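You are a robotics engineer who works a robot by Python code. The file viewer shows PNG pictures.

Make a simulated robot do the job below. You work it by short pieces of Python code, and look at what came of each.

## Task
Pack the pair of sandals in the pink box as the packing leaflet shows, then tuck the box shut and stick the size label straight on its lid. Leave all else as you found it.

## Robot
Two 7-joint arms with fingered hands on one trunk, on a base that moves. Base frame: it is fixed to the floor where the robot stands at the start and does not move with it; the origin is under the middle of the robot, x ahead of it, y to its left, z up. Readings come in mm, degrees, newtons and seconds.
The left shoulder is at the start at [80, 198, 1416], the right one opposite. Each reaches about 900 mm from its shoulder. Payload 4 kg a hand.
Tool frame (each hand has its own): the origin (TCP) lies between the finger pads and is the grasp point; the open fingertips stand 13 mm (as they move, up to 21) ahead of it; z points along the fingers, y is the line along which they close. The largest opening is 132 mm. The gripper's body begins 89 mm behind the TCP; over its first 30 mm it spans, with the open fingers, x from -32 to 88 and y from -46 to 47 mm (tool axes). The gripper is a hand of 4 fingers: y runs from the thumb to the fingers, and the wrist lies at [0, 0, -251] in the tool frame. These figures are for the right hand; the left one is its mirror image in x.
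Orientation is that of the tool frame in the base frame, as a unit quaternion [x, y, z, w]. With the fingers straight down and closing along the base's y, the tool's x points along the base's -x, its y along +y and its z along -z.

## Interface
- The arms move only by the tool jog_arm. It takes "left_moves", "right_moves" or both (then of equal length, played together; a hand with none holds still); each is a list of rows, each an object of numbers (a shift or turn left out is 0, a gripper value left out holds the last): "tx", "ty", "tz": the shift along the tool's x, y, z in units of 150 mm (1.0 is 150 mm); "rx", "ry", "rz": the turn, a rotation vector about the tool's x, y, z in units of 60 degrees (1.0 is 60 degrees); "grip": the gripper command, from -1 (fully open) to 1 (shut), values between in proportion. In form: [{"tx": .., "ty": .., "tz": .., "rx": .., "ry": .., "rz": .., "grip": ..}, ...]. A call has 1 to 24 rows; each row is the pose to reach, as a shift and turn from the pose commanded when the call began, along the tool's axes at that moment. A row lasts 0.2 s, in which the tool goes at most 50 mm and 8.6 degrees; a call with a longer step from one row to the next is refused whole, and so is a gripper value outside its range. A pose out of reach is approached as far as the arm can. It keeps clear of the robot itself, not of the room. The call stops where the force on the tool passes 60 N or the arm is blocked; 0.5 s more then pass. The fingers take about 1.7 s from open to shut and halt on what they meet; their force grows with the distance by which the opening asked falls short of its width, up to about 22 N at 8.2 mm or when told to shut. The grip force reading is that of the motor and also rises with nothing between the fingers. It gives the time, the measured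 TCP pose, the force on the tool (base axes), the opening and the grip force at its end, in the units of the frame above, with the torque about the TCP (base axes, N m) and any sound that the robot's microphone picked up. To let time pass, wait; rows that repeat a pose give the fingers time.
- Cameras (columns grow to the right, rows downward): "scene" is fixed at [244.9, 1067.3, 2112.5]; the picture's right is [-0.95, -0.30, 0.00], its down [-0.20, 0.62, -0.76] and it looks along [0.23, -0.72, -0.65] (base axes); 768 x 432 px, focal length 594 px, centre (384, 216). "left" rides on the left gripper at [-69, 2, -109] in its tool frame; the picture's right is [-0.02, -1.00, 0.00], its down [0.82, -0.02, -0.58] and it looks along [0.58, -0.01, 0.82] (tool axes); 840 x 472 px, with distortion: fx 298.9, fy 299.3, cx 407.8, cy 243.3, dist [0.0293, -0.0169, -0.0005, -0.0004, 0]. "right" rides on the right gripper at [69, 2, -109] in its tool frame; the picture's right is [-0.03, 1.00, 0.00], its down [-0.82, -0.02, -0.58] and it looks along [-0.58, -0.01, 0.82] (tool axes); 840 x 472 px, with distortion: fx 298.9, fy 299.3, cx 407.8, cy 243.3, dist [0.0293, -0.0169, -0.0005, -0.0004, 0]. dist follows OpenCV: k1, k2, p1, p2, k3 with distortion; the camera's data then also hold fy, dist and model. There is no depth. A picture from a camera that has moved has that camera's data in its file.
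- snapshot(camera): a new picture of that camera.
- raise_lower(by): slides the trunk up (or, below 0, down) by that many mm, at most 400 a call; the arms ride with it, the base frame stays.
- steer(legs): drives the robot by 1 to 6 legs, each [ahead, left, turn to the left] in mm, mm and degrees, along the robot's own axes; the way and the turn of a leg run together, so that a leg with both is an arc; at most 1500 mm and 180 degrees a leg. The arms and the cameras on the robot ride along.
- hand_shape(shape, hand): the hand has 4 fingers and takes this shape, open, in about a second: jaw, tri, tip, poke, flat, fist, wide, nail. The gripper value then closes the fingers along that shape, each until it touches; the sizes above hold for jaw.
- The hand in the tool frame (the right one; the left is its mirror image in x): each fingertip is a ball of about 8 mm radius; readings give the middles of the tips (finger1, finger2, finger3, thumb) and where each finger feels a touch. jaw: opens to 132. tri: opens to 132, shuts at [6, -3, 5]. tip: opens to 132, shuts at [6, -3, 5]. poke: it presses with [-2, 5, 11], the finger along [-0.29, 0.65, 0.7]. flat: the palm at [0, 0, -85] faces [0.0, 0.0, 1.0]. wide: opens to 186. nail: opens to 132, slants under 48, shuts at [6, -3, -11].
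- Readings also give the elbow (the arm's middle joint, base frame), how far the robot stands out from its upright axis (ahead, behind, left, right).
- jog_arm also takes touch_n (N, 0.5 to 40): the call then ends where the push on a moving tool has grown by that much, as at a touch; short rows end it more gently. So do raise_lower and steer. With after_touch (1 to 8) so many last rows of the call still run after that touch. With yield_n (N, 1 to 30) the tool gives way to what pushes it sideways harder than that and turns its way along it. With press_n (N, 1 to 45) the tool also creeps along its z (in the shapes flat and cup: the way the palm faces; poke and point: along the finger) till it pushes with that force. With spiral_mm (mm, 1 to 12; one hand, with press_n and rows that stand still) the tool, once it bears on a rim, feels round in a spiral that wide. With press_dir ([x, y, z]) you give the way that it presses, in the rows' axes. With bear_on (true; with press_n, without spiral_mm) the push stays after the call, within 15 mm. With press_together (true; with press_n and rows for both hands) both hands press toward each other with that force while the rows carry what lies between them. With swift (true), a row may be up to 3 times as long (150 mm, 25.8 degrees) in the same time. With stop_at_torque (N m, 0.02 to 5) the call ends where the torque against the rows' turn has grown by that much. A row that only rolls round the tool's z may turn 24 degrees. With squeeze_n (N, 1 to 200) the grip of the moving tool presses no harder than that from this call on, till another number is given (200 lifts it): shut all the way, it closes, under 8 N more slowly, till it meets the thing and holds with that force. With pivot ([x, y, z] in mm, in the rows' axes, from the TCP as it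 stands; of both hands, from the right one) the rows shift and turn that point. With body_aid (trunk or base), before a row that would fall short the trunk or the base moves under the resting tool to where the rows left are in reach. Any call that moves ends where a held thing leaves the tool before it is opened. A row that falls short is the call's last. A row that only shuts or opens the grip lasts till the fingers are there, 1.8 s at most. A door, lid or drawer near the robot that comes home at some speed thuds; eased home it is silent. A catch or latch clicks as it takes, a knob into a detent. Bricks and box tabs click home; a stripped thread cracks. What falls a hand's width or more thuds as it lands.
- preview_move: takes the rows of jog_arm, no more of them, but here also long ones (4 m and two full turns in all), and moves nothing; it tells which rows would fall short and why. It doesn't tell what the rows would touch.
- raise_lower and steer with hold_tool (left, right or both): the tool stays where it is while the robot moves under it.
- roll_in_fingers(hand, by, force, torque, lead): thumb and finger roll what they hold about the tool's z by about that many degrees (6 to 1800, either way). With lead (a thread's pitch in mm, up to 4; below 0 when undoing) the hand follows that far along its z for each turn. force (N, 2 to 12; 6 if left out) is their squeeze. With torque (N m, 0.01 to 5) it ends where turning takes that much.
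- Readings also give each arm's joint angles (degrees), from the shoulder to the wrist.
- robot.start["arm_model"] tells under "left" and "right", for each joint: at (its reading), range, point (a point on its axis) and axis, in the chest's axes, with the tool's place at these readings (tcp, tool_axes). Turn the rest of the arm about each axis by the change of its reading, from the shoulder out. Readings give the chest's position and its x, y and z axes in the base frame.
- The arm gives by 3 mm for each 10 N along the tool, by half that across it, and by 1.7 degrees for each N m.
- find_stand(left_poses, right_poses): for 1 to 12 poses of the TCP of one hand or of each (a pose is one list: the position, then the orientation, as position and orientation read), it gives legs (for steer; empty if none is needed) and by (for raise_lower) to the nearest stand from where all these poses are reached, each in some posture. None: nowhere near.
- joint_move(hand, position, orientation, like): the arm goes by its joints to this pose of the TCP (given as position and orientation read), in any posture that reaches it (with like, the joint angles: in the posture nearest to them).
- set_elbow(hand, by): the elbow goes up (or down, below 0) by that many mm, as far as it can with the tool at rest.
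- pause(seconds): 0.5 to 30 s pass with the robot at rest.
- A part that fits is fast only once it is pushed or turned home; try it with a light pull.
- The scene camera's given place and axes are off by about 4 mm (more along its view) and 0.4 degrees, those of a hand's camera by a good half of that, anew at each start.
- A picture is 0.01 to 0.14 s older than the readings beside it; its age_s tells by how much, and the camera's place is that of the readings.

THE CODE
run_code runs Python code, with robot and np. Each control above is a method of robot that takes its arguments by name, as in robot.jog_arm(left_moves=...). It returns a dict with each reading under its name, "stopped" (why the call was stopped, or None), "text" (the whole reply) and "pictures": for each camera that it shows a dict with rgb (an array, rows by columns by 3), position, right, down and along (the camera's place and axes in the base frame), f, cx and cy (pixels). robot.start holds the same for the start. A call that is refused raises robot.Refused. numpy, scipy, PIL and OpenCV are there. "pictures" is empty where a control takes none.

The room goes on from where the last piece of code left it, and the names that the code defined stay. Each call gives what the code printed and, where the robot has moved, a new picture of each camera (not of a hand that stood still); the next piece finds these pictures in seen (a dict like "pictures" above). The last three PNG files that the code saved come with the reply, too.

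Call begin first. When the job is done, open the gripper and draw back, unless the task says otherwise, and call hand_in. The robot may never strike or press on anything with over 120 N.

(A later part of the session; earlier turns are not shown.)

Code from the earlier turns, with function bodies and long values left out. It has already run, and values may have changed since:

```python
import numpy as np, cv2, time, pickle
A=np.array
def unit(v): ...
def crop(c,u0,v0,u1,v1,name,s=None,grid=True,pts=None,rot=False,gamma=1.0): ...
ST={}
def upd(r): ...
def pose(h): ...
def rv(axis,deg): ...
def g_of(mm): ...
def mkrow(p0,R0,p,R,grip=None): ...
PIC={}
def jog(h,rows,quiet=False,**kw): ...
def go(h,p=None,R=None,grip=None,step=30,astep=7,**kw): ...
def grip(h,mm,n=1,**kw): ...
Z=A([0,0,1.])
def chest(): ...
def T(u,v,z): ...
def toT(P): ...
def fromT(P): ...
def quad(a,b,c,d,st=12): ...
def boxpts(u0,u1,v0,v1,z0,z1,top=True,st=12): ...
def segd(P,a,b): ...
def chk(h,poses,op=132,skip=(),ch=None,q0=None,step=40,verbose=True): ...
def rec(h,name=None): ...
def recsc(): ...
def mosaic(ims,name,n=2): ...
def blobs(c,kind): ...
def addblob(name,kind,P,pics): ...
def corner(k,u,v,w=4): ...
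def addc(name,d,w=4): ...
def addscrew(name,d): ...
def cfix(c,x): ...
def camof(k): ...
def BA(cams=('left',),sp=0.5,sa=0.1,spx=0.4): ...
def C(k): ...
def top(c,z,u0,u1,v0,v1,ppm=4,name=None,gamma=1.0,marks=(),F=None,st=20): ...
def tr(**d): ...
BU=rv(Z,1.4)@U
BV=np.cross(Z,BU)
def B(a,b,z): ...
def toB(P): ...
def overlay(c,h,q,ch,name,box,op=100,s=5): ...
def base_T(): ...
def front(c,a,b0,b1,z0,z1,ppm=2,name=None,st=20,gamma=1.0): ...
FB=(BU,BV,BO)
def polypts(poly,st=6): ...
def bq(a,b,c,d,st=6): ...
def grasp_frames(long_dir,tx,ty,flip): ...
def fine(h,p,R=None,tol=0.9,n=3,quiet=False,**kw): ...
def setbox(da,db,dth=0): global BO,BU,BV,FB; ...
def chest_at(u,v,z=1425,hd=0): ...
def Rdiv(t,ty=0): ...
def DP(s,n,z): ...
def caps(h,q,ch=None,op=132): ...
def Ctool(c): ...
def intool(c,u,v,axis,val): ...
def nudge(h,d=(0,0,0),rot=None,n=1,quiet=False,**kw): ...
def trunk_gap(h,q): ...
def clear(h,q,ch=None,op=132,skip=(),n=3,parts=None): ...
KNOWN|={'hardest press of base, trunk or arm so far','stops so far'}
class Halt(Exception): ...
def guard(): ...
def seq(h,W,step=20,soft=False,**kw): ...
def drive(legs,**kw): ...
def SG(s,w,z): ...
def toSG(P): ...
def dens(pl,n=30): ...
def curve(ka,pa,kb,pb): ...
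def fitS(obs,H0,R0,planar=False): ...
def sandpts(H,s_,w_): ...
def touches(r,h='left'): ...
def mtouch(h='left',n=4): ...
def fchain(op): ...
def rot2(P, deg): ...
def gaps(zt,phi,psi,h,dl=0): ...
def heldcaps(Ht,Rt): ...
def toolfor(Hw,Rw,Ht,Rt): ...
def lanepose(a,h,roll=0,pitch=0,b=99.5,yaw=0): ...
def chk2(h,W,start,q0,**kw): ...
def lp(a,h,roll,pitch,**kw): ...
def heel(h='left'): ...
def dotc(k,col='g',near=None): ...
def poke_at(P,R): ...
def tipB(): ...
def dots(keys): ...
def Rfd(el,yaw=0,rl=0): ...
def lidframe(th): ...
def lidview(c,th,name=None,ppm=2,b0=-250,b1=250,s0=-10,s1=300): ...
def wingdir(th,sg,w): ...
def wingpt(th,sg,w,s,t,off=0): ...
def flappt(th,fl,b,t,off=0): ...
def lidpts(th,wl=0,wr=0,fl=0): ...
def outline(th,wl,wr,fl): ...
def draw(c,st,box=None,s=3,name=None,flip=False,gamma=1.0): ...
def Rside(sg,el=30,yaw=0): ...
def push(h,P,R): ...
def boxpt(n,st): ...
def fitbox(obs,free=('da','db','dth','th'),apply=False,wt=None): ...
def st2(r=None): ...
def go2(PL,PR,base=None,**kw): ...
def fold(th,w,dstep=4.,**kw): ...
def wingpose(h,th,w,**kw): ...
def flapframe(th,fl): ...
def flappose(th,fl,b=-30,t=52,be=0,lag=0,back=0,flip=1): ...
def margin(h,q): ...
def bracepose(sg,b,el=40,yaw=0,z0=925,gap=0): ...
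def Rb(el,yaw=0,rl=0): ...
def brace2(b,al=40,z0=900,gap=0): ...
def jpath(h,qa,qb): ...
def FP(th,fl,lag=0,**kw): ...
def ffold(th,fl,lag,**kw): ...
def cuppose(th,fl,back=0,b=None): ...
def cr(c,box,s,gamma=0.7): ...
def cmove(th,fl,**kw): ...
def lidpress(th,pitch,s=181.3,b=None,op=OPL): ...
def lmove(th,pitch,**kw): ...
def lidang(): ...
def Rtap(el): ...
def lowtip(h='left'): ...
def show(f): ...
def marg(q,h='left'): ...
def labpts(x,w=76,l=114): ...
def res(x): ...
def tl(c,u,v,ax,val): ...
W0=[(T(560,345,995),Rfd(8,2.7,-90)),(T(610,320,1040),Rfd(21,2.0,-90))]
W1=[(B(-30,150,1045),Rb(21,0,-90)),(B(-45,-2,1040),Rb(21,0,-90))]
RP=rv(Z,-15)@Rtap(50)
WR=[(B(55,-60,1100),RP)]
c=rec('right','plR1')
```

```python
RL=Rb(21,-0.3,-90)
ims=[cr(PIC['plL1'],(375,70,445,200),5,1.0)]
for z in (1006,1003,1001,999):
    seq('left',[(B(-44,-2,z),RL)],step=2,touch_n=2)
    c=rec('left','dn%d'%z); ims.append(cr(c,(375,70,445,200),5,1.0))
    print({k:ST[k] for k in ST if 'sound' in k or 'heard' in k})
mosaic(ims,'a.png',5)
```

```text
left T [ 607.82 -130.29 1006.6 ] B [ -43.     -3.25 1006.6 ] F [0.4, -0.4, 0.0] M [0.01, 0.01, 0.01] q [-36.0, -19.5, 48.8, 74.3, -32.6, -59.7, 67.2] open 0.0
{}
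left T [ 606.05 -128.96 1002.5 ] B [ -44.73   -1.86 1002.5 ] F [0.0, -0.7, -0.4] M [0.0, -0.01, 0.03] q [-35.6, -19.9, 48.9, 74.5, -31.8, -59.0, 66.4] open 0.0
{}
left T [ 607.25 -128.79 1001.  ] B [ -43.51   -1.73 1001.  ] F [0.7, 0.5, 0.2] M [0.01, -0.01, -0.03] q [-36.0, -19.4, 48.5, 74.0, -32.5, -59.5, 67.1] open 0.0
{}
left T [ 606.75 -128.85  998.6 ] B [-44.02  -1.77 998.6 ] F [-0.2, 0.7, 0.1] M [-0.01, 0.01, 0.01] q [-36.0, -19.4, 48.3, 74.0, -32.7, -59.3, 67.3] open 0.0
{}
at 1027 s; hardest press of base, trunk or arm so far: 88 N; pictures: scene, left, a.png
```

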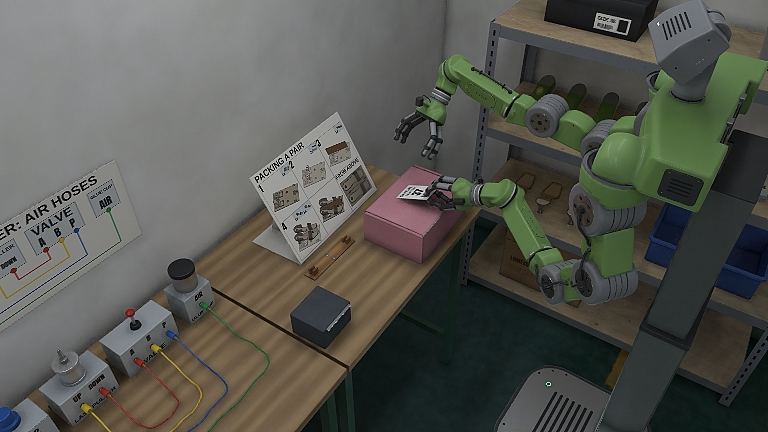

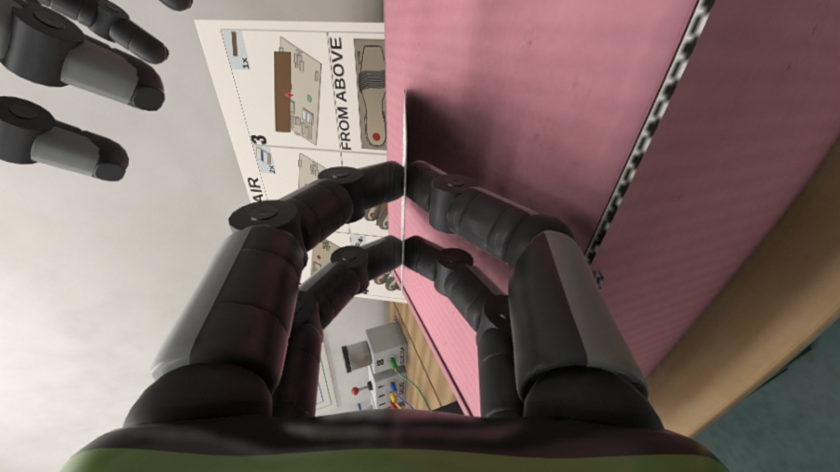

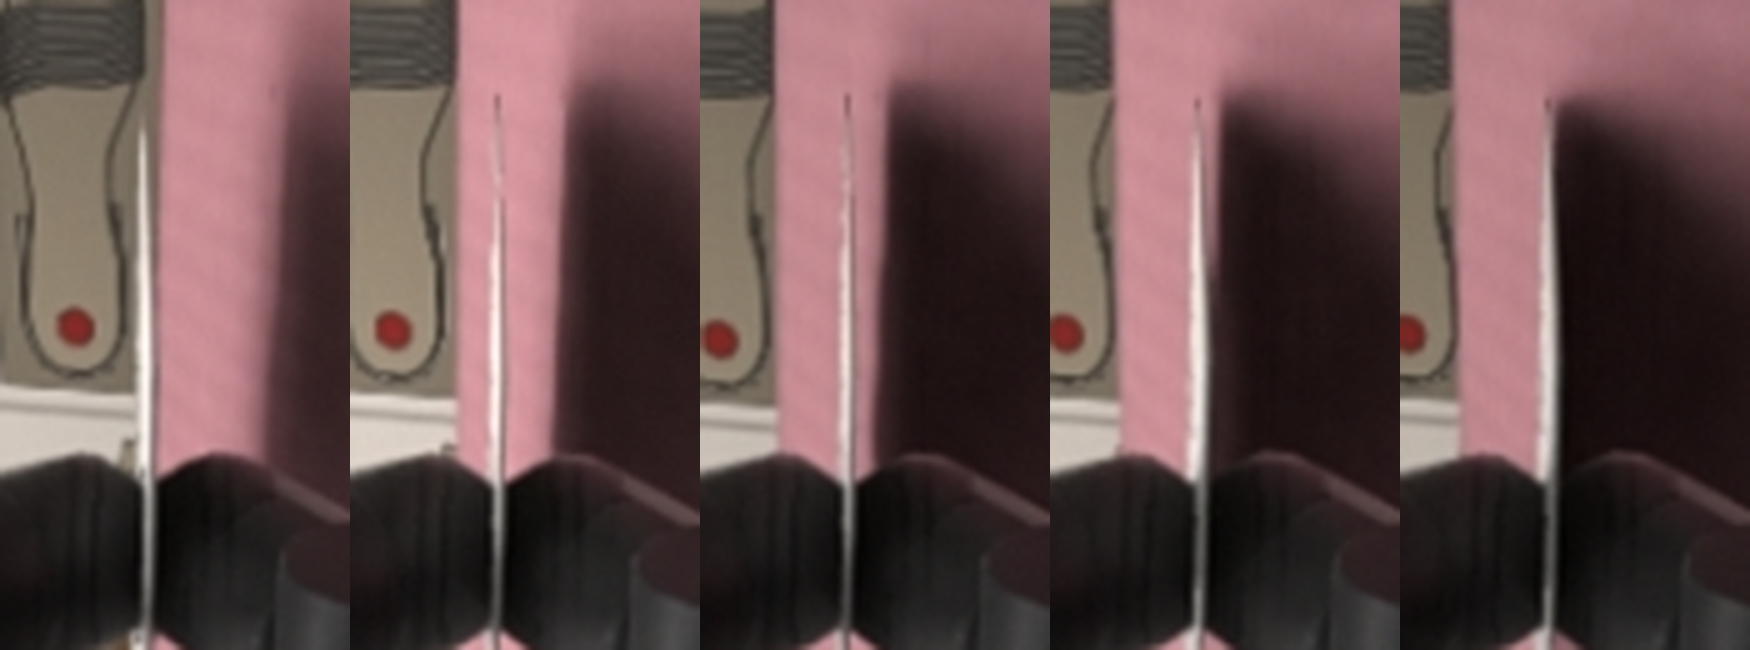

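```python
nudge('left',(0,0,-1.0),quiet=True)
grip('right',30,quiet=True)
yy=RP[:,1]; RP2=rv(unit(np.cross(yy,Z)),6)@RP
tips=[A(t) for t in ST['right_fingertips']]; print(tips)
tp=min(tips,key=lambda t:(RP2@t)[2]); print('low tip',tp,[(RP2@(t-tp)@np.stack([BU,BV,Z],1)).round(1) for t in tips])
PIN=B(50,-2,962+4.2+7.5)
WR=[(PIN-RP2@tp+Z*50,RP2),(PIN-RP2@tp+Z*10,RP2)]
chk('right',WR,op=30,skip=('lid',))
seq('right',WR[:1],step=20,touch_n=4)
seq('right',WR[1:],step=8,touch_n=2)
print(lowtip('right'))
c=rec('left','pin0'); s_=recsc()
crop(c,300,30,480,220,'a.png',s=5); crop(s_,370,130,490,230,'b.png',s=8)
```

```text
[array([17.9, 22. ,  5.6]), array([-18.1,  22.7,   5.2]), array([-18.5, -21.9,   4.3]), array([ 18.3, -22.9,   5.3])]
low tip [-18.5 -21.9   4.3] [array([47.3, 17. , 26.9]), array([ 43.1, -10.6,   4.2]), array([0., 0., 0.]), array([ 4.2, 28.7, 22.7])]
[ 722.96 -119.27 1041.09] q [  -5.   43.   31.   26.   67. -100.   47.] err 0.0 worst [(61, 'box', 'tip'), (99, 'div', 'tip'), (100, 'sandGbox', 'tip')] end [(61, 'box', 'tip'), (99, 'div', 'tip'), (100, 'sandGbox', 'tip')]
[ 722.96 -119.27 1001.09] q [ -5.  43.  26.  26.  65. -94.  42.] err 0.1 worst [(22, 'box', 'tip'), (65, 'div', 'tip'), (69, 'sandGbox', 'fin')] end [(22, 'box', 'tip'), (65, 'div', 'tip'), (69, 'sandGbox', 'fin')]
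right T [ 722.78 -120.52 1041.4 ] B [  72.23    2.55 1041.4 ] F [0.9, 0.4, 0.2] M [-0.01, 0.01, -0.02] q [-4.7, 41.6, 33.3, 25.9, 67.2, -99.8, 47.1] open 29.8
right T [ 722.95 -118.69 1000.4 ] B [  72.46    4.37 1000.4 ] F [-0.2, -0.8, -0.6] M [0.02, 0.01, 0.03] q [-4.9, 42.5, 27.9, 25.4, 65.1, -94.5, 41.3] open 29.8
[ 50.09  -0.6  982.81]
at 1037 s; hardest press of base, trunk or arm so far: 88 N; pictures: scene, right, a.png, b.png
```

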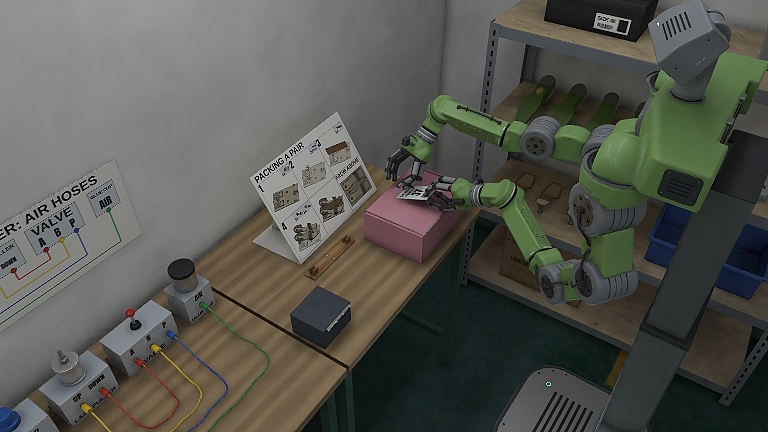

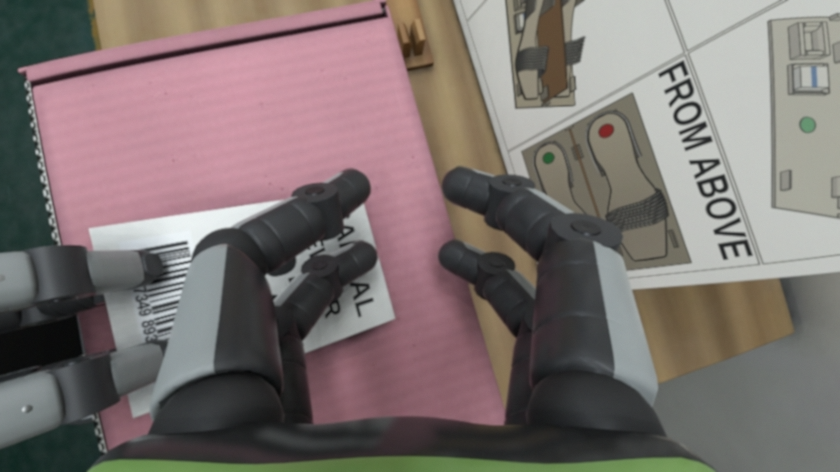

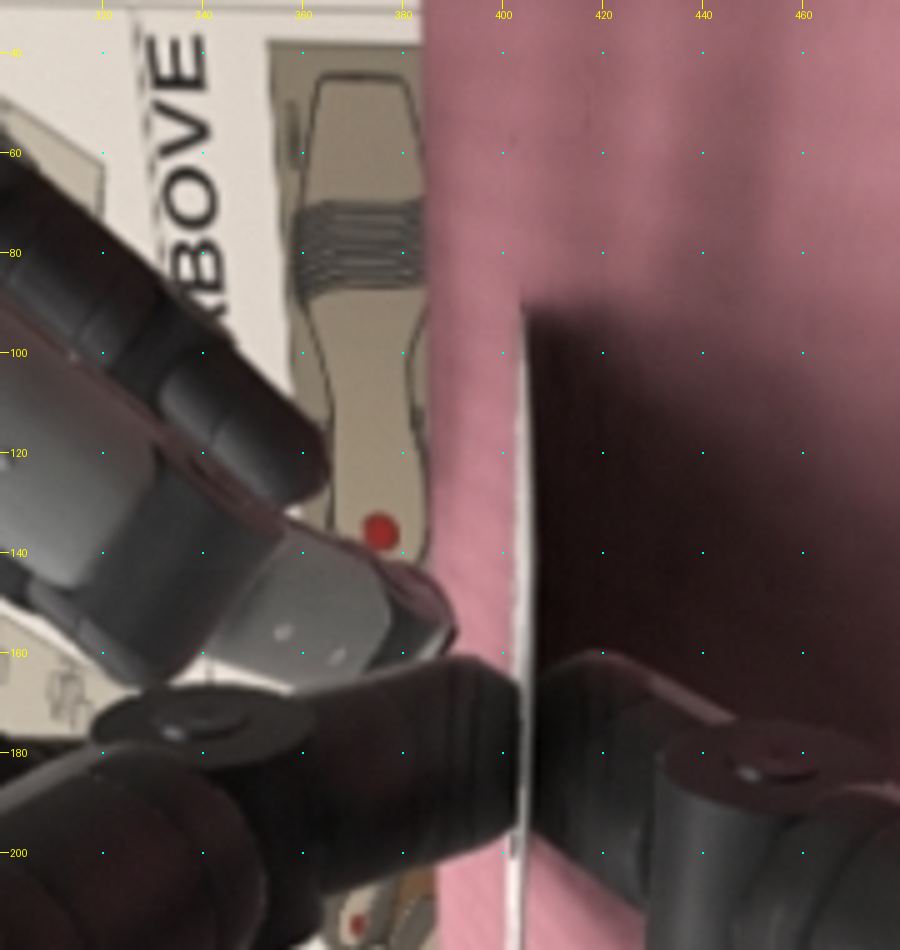

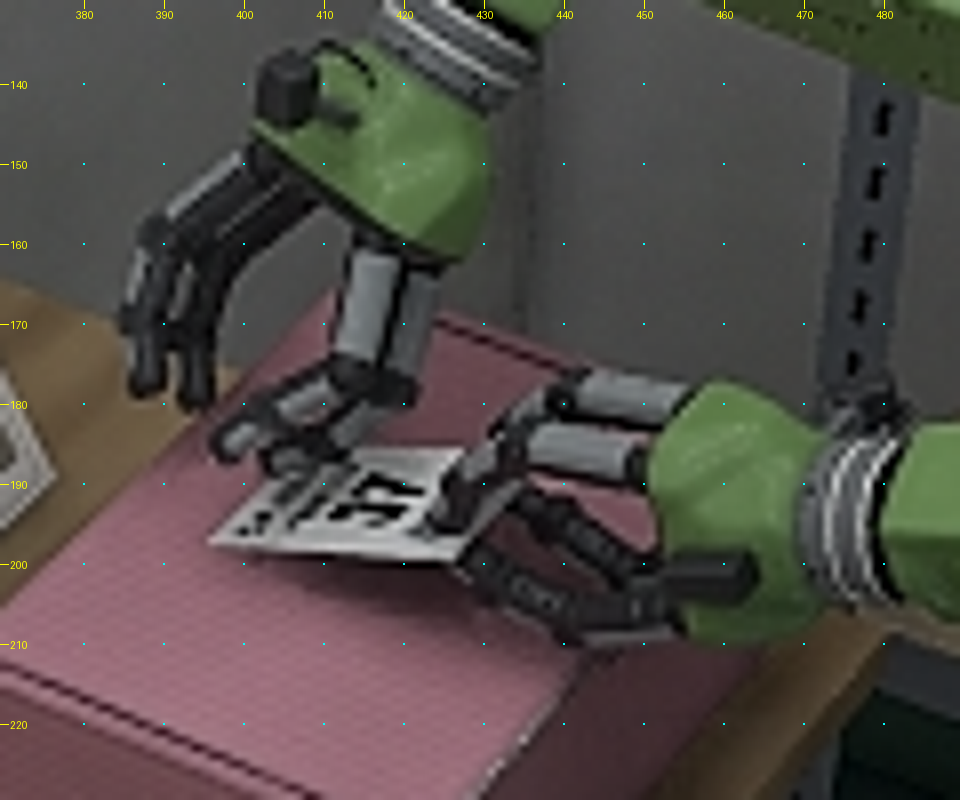

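```python
nudge('right',(0,0,-7),n=4,quiet=True,touch_n=1.5)
print(lowtip('right'))
dn=(pose('right')[1].T@(-Z)).tolist()
r=jog('right',[dict(tx=0)]*14,press_n=1.2,press_dir=dn,bear_on=True)
print(lowtip('right')); st2()
c=rec('left','pin1'); crop(c,300,30,480,220,'a.png',s=5)
```

```text
[ 49.5   -0.34 976.01]
right p=[ 655.7 -327.4  991.9] z=[0.393, 0.512, -0.764] y=[0.861, -0.496, 0.11] F=[1.0, -0.4, 1.8] M=[-0.01, 0.04, -0.01] open=29.5 gf=0.0 | left_mean force: [-0.07, 0.09, -0.16] | left_touch: [[-17.9, -0.5, 4.1], [17.9, 0.5, 4.4], [18.2, 0.4, 3.6], [-18.6, 0.3, 3.8]] | right_mean force: [0.22, 0.18, 0.72] | right_still pressing with: 1.2 | right_touch: [None, None, [-23.4, -29.6, 9.9], None] | right joints allow a turn about the tool's z of: [140.0, -210.0]
[ 50.38  -0.52 974.31]
  left B [-44.   -1.2 998.9] F(a,b,z) [-0.1 -0.3 -0.3] M [-0.01  0.05  0.03] open 0.0 touch 4
  right B [ 72.7   4.4 991.9] F(a,b,z) [0.7 0.1 1.4] M [-0.04  0.05  0.  ] open 29.3 touch 1
at 1042 s; hardest press of base, trunk or arm so far: 88 N; pictures: scene, right, a.png
```

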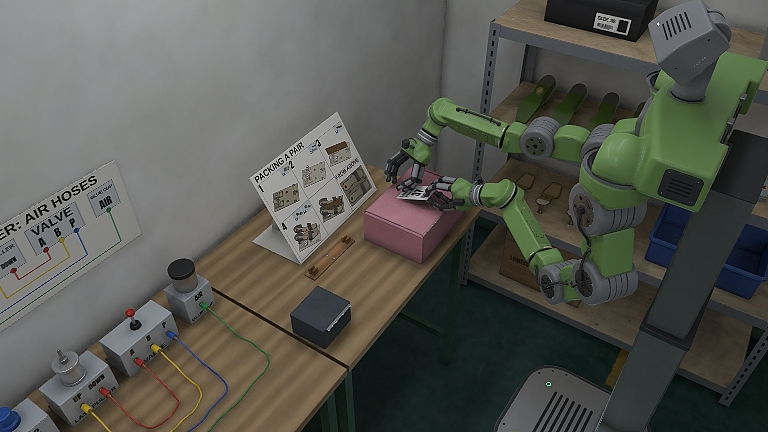

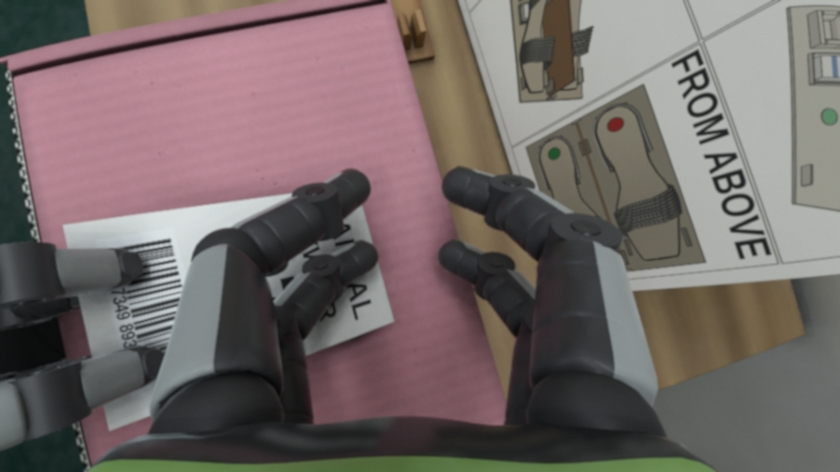

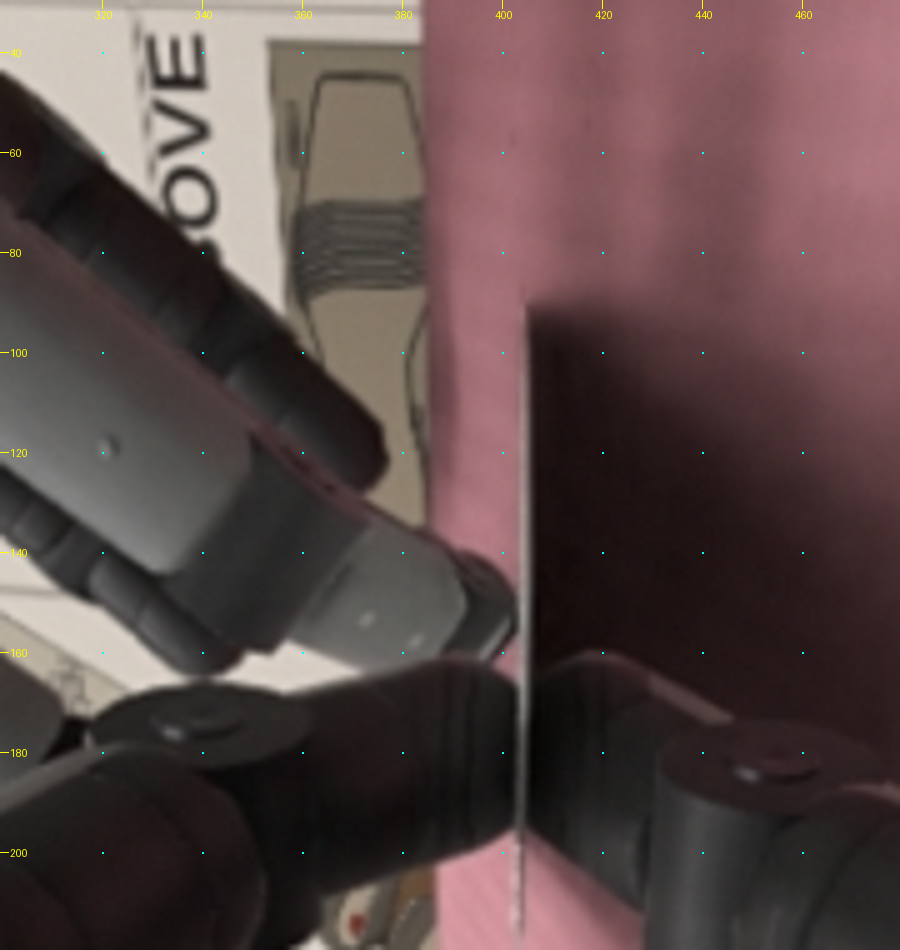

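```python
r=jog('left',[dict(grip=g_of(9))]*3)
tipsL=[A(t) for t in ST['left_fingertips']]; tl_=(tipsL[2]+tipsL[3])/2; tl_[0]=0
p,R=pose('left'); print('low tips',tl_,toB(p+R@tl_)); st2()
c=rec('left','rel0'); crop(c,300,30,520,320,'a.png',s=3)
```

```text
left p=[ 541.7 -302.3  998.9] z=[0.9, -0.246, -0.36] y=[0.346, -0.098, 0.933] F=[-0.7, 0.3, -0.2] M=[0.0, -0.01, 0.0] open=7.7 gf=0.1 | left_mean force: [-0.22, 0.24, -0.04] | right_mean force: [0.47, -0.53, 0.79] | right_still pressing with: 1.2 | right_touch: [None, None, [-23.1, -25.8, 12.8], None] | left joints allow a turn about the tool's z of: [250.0, -100.0]
low tips [  0.   -11.55   4.55] [-43.75  -1.26 986.49]
  left B [-43.8  -1.3 998.9] F(a,b,z) [ 0.  -0.3 -0.2] M [-0.02  0.01  0.02] open 7.7 touch 0
  right B [ 72.7   4.5 991.7] F(a,b,z) [ 0.2 -0.1  0.8] M [-0.    0.01 -0.05] open 29.9 touch 1
at 1044 s; hardest press of base, trunk or arm so far: 88 N; pictures: scene, left, a.png
```

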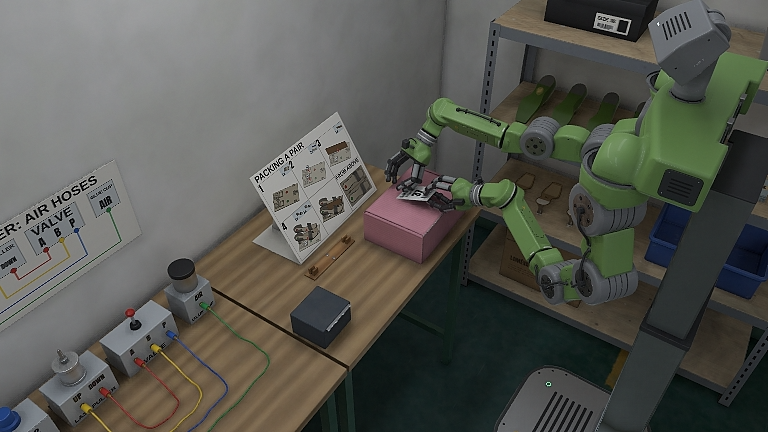

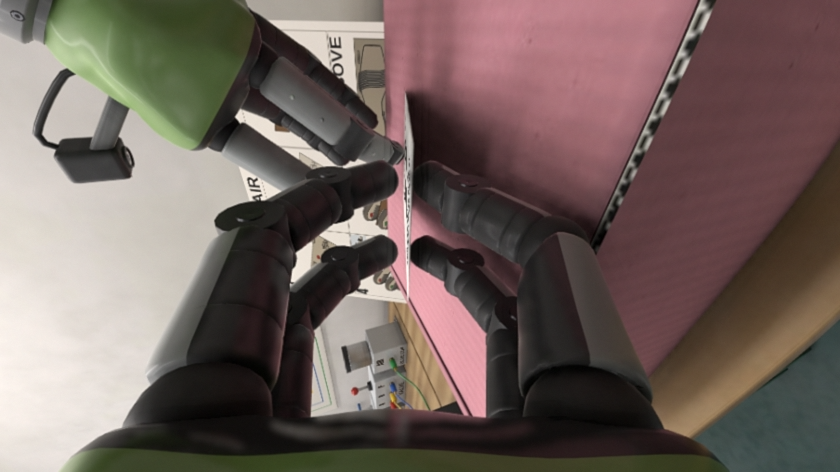

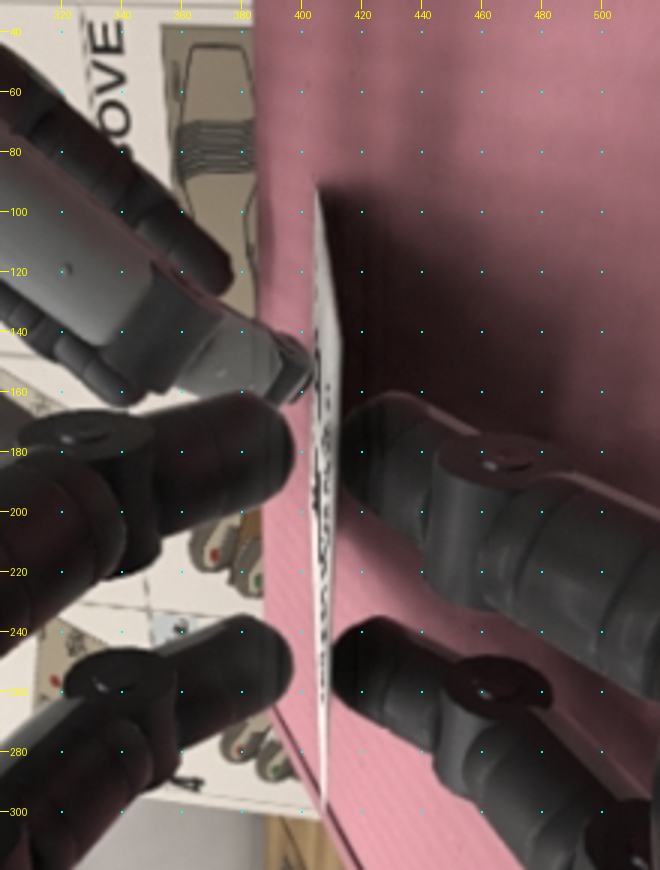

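```python
def lp(a,z,el): 
    R=Rb(el,-0.3,-90); return B(a,-1.8,z)-R@tl_,R
W=[lp(-44.5,984,28),lp(-46.5,976,35)]
chk('left',W+[lp(-80,976,35)],op=8,skip=('lid','box'))
seq('left',W,step=3,astep=2,touch_n=2); st2()
c=rec('left','rel1'); r1=rec('right','rel1R'); print(lowtip('left'))
```

```text
[ 607.67 -128.85  996.33] q [-34. -19.  52.  72. -21. -66.  62.] err 0.1 worst [(34, 'sandGbox', 'fin'), (66, 'div', 'tip'), (121, 'table', 'fin')] end [(34, 'sandGbox', 'fin'), (66, 'div', 'tip'), (121, 'table', 'fin')]
[ 607.17 -128.88  988.07] q [-33. -17.  55.  69. -12. -73.  59.] err 0.0 worst [(29, 'sandGbox', 'fin'), (62, 'div', 'tip'), (116, 'table', 'fin')] end [(29, 'sandGbox', 'fin'), (62, 'div', 'tip'), (116, 'table', 'fin')]
[ 573.69 -130.03  988.07] q [-36. -23.  57.  74. -13. -76.  62.] err 0.0 worst [(31, 'sandGbox', 'tip'), (88, 'div', 'tip'), (116, 'table', 'fin')] end [(31, 'sandGbox', 'tip'), (88, 'div', 'tip'), (116, 'table', 'fin')]
{'right_still pressing with': 1.2}
{'right_still pressing with': 1.2}
left T [ 607.69 -129.18  986.7 ] B [-43.09  -2.14 986.7 ] F [0.8, -0.1, 0.0] M [-0.03, -0.02, 0.03] q [-33.4, -16.8, 55.1, 69.0, -12.5, -73.5, 59.2] open 7.7
  left B [-43.5  -1.8 986.7] F(a,b,z) [-0.   0.  -0.2] M [-0.03  0.   -0.01] open 7.7 touch 0
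  right B [ 73.    4.1 988.9] F(a,b,z) [0.3 0.2 0.4] M [0.03 0.03 0.  ] open 29.8 touch 1
[-46.57  15.85 973.74]
at 1047 s; hardest press of base, trunk or arm so far: 88 N; pictures: scene, left
```

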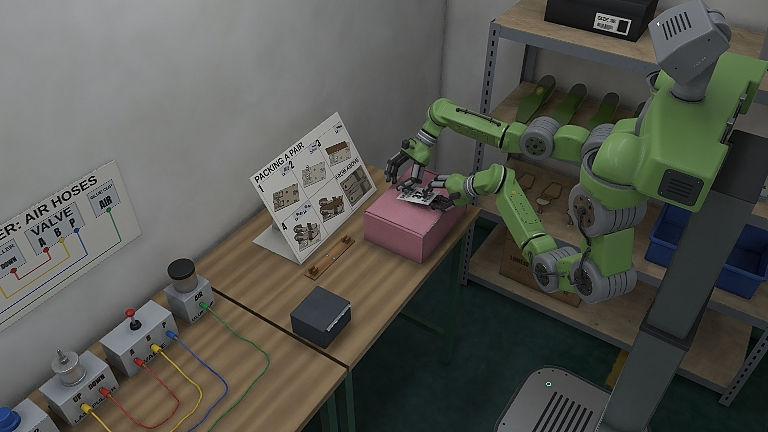

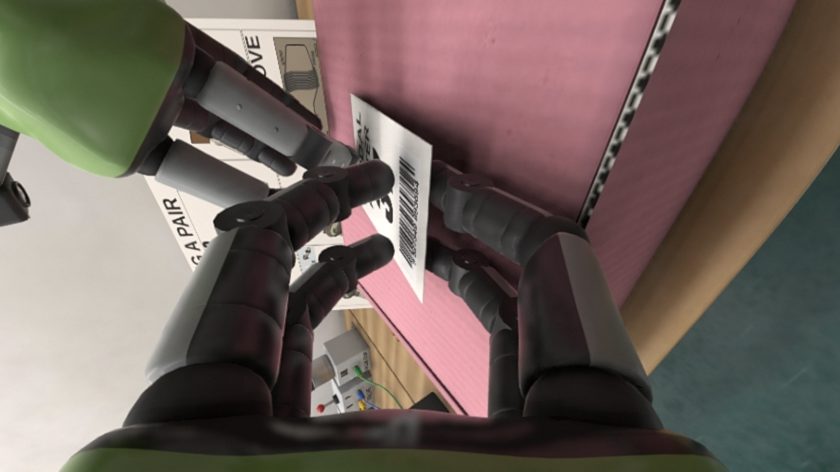

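```python
r=seq('left',[lp(-62,975.5,35)],step=2,touch_n=2); rec('left','rel2')
r=seq('left',[lp(-85,977,35)],step=2.5,touch_n=2)
r=upd(robot.pause(seconds=1.5)); st2(); print(r['text'][-400:])
c=rec('right','rel3R'); rec('left','rel3')
top(c,962,-130,130,-170,170,3.5,'a.png',F=FB)
mosaic([PIC['rel2'],PIC['rel3R']],'b.png',1)
```

```text
{'right_still pressing with': 1.2}
left T [ 590.8  -129.08  988.1 ] B [-59.97  -1.45 988.1 ] F [-0.2, 0.2, 0.5] M [0.02, 0.02, 0.05] q [-34.7, -19.7, 56.1, 71.5, -12.7, -74.8, 60.5] open 7.7
{'right_still pressing with': 1.2}
left T [ 568.91 -130.73  990.7 ] B [-81.9   -2.35 990.7 ] F [0.3, 0.7, 0.7] M [0.0, 0.01, 0.01] q [-36.8, -23.8, 57.5, 75.1, -12.8, -77.0, 62.8] open 7.7
  left B [-81.7  -2.4 990.6] F(a,b,z) [ 0.  -0.  -0.3] M [ 0.02  0.05 -0.01] open 7.7 touch 0
  right B [ 72.8   4.2 988.4] F(a,b,z) [ 0.2 -0.   0.5] M [0.02 0.01 0.03] open 29.7 touch 1
, 43.3, 25.9, 24.8, 64.6, -92.7, 39.5]
right_elbow: [254.2, -384.5, 1195.9]
trunk travel left (down, up): [-756.0, 84.0]
robot x, y, heading: [-39.1, -111.9, -17.8]
stands out: [781.0, 275.0, 319.0, 275.0]
chest position: [-35.7, -113.3, 1345.8]
chest axes: [[0.9525, -0.3046, -0.0026], [0.3046, 0.9525, 0.0002], [0.0024, -0.001, 1.0]]
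hardest press of base, trunk or arm so far: 88 N
stops so far: 4
at 1053 s; hardest press of base, trunk or arm so far: 88 N; pictures: scene, left, a.png, b.png
```

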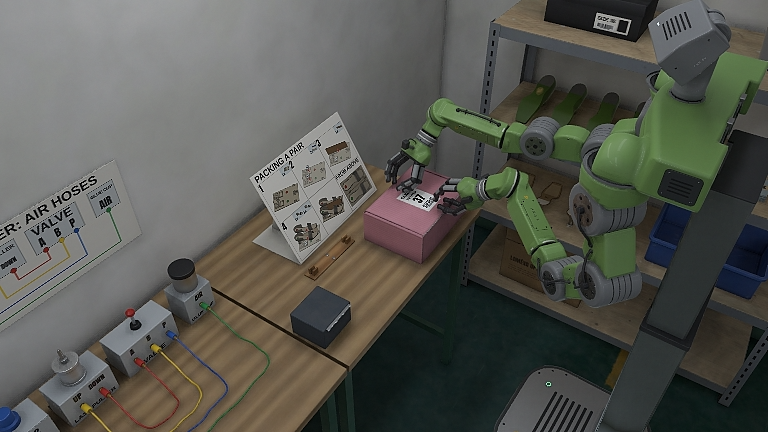

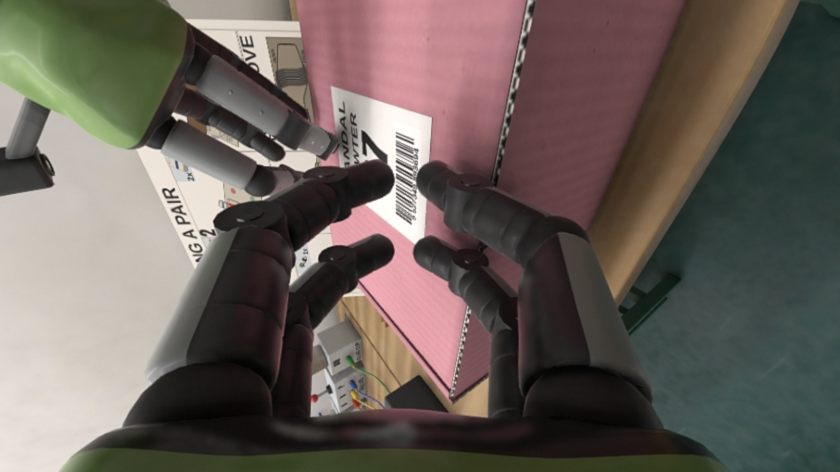

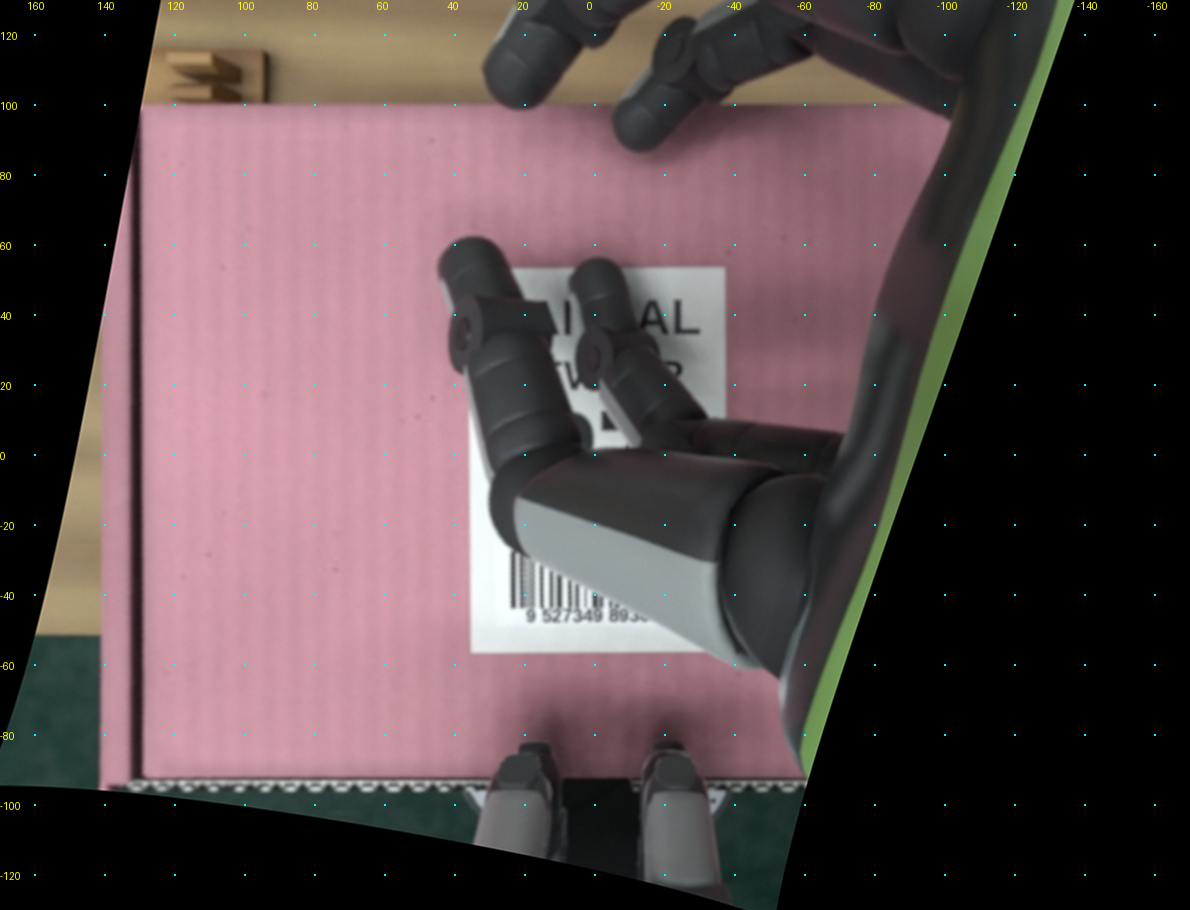

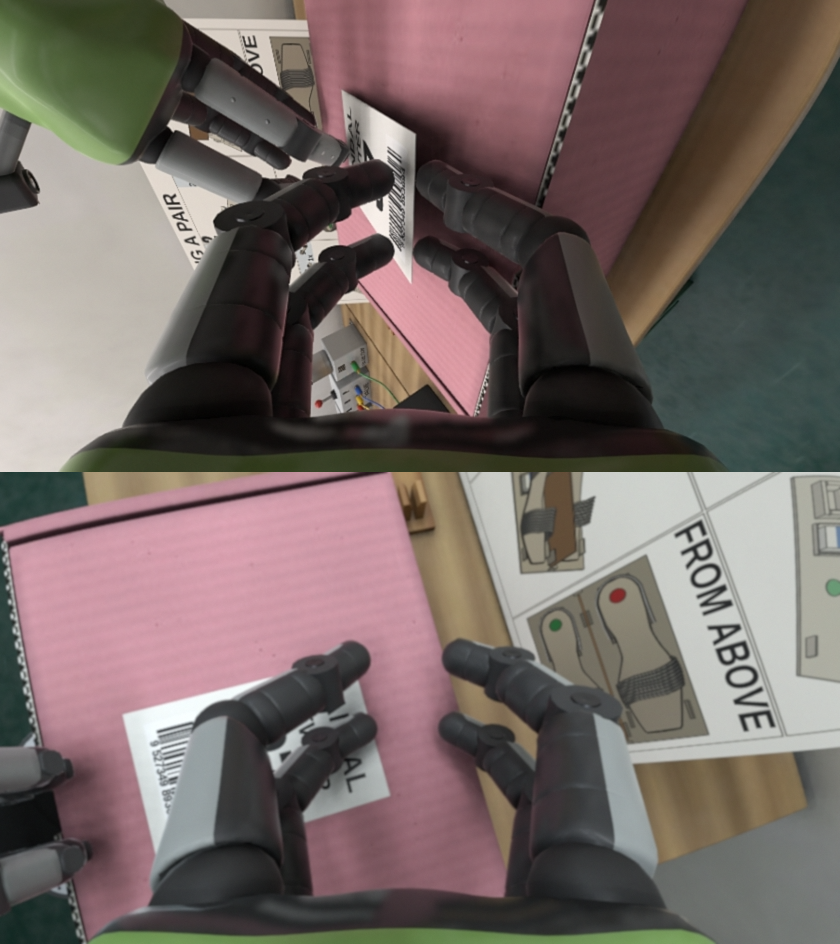

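```python
grip('left',60,quiet=True) if False else None
seq('left',[lp(-125,1000,35)],step=10,touch_n=3)
t0=rec('left','t0')
p,R=pose('right')
rows=[mkrow(p,R,p+BU*d,R) for d in (0,0,0.7,1.4,2.1,2.8,3.5,4,4,4)]
r=jog('right',rows,press_n=1.5,press_dir=dn)
t1=rec('left','t1')
mosaic([cr(c,(290,60,470,260),4,0.9) for c in (t0,t1)],'a.png',2); st2()
```

```text
{'right_still pressing with': 1.2}
left T [ 529.28 -130.56 1012.8 ] B [-121.5    -0.81 1012.8 ] F [-0.1, 0.1, 0.9] M [0.03, -0.02, 0.0] q [-41.1, -31.0, 61.1, 82.1, -12.5, -83.6, 66.5] open 7.7
right p=[ 659.4 -328.2  990.2] z=[0.389, 0.511, -0.767] y=[0.862, -0.495, 0.109] F=[0.0, 0.1, 0.5] M=[0.01, 0.03, 0.01] open=29.4 gf=0.1 | left_mean force: [0.49, -0.09, 0.13] | right_mean force: [-0.38, 0.08, 1.5] | right joints allow a turn about the tool's z of: [140.0, -210.0]
  left B [-120.7   -1.3 1011.3] F(a,b,z) [-0.2  0.3  0.1] M [-0.01 -0.01  0.02] open 7.7 touch 0
  right B [ 76.4   4.6 990.6] F(a,b,z) [-0.1  0.1  0.1] M [ 0.04 -0.01 -0.01] open 29.6 touch 0
at 1059 s; hardest press of base, trunk or arm so far: 88 N; pictures: scene, right, left, a.png
```

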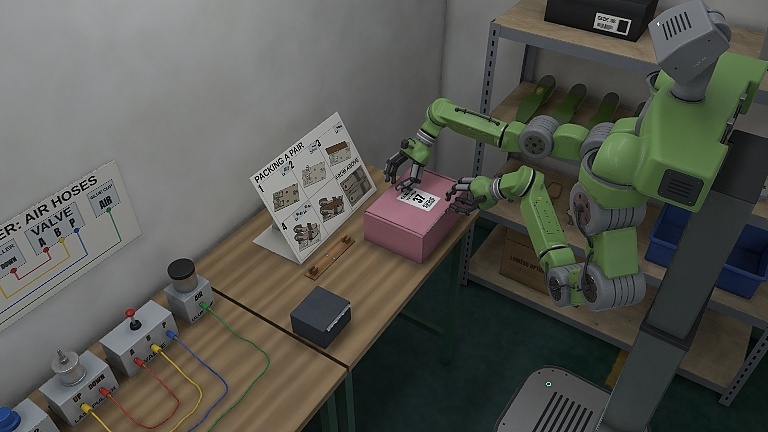

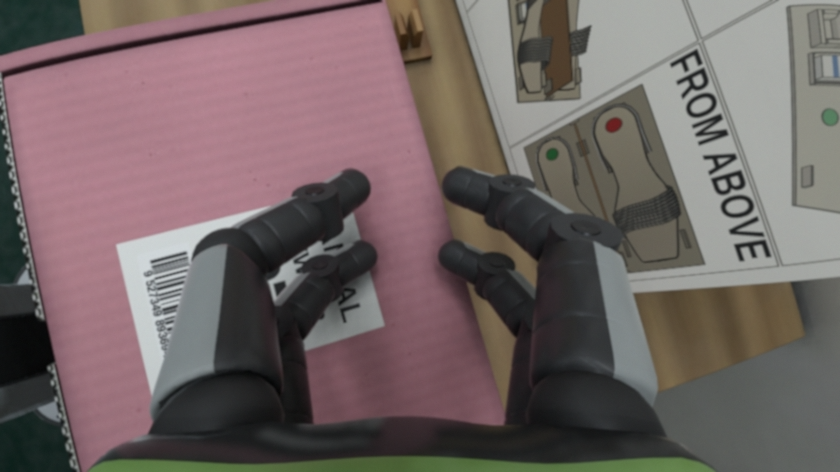

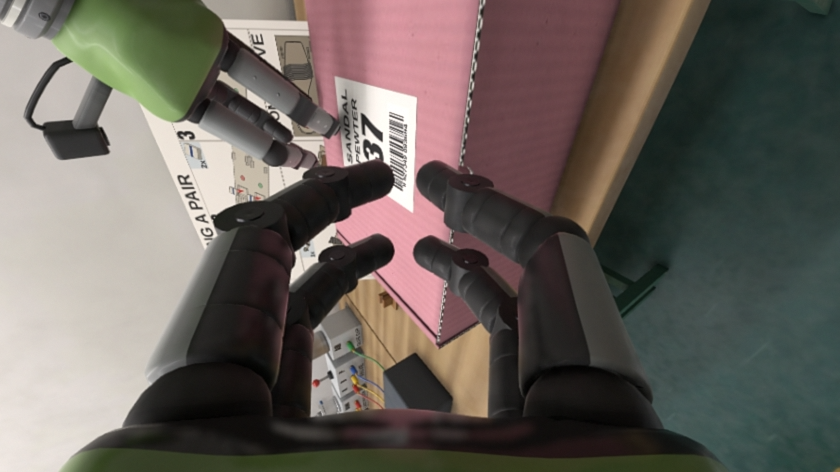

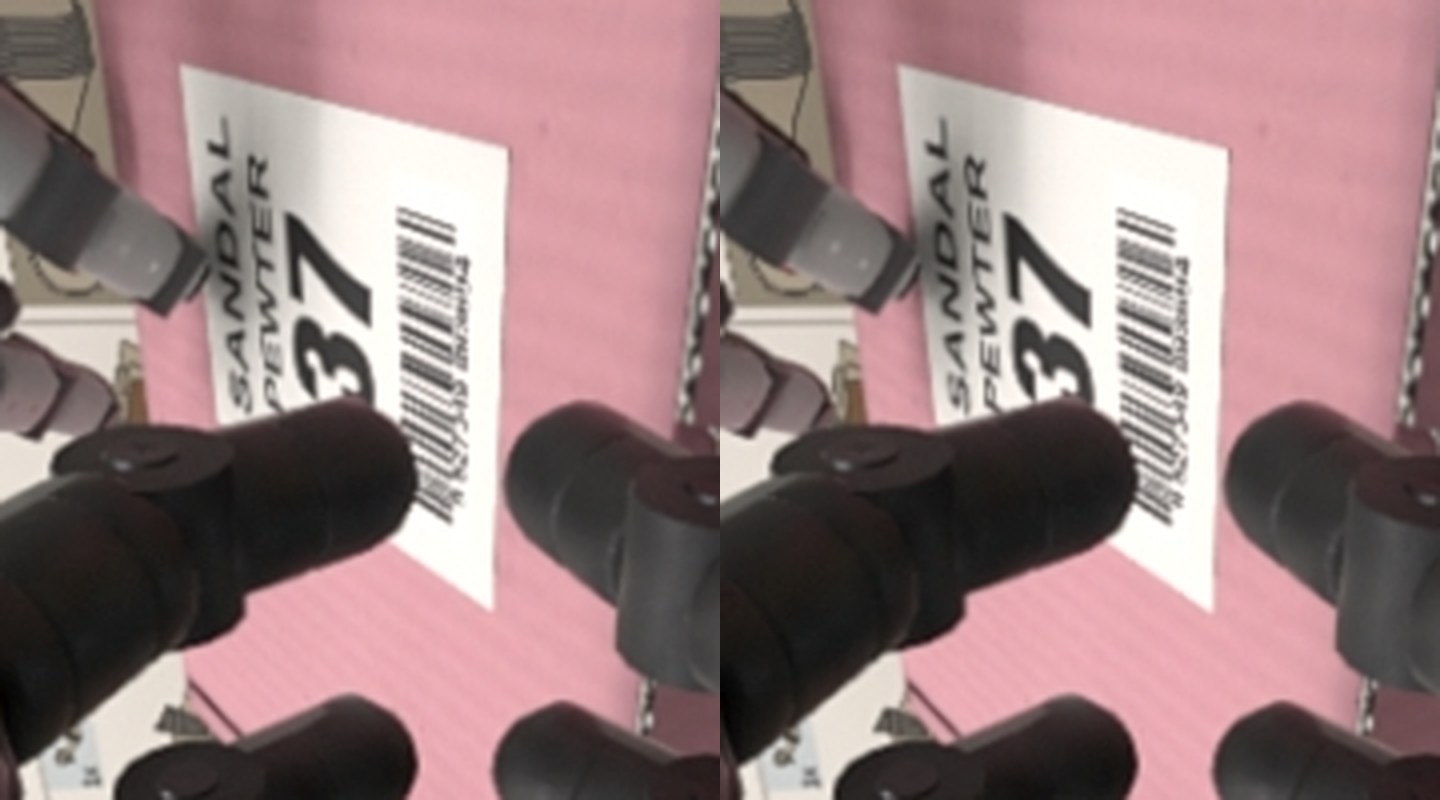

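```python
seq('left',[lp(-160,1005,35)],step=10,touch_n=3)
def tipat(a,b,z): return B(a,b,z)-RP2@tp,RP2
def presspt(a,b,F,n=14):
    nudge('right',(0,0,7),n=2,quiet=True)
    go('right',*tipat(a,b,977),step=15,quiet=True,touch_n=3)
    r=nudge('right',(0,0,-10),n=8,quiet=True,touch_n=1.2); z0=lowtip('right')
    r=jog('right',[dict(tx=0)]*n,press_n=F,press_dir=dn,quiet=True)
    print((a,b),'touch',z0.round(1),'end',lowtip('right').round(1),'meanF',r.get('right_mean force'),'F',ST['right_ft_force'],r['stopped'],{k:r[k] for k in r if k not in KNOWN and 'touch' not in k and 'mean force' not in k and 'joints allow' not in k})
    return r
u0=rec('left','u0')
r=presspt(0,-2,7,n=18)
u1=rec('left','u1')
mosaic([cr(c,(290,0,600,360),3,0.9) for c in (u0,u1)],'a.png',2)
```

```text
left T [ 493.58 -134.29 1017.8 ] B [-157.3    -3.31 1017.8 ] F [0.0, 1.1, 0.1] M [0.0, 0.02, -0.01] q [-46.2, -36.5, 62.3, 87.2, -14.2, -87.8, 71.4] open 7.7
(0, -2) touch [  1.3  -0.  970.7] end [  0.3  -0.5 968.8] meanF [-0.58, 1.04, 6.48] F [-1.0, 0.5, 8.6] None {}
at 1070 s; hardest press of base, trunk or arm so far: 88 N; pictures: scene, right, left, a.png
```

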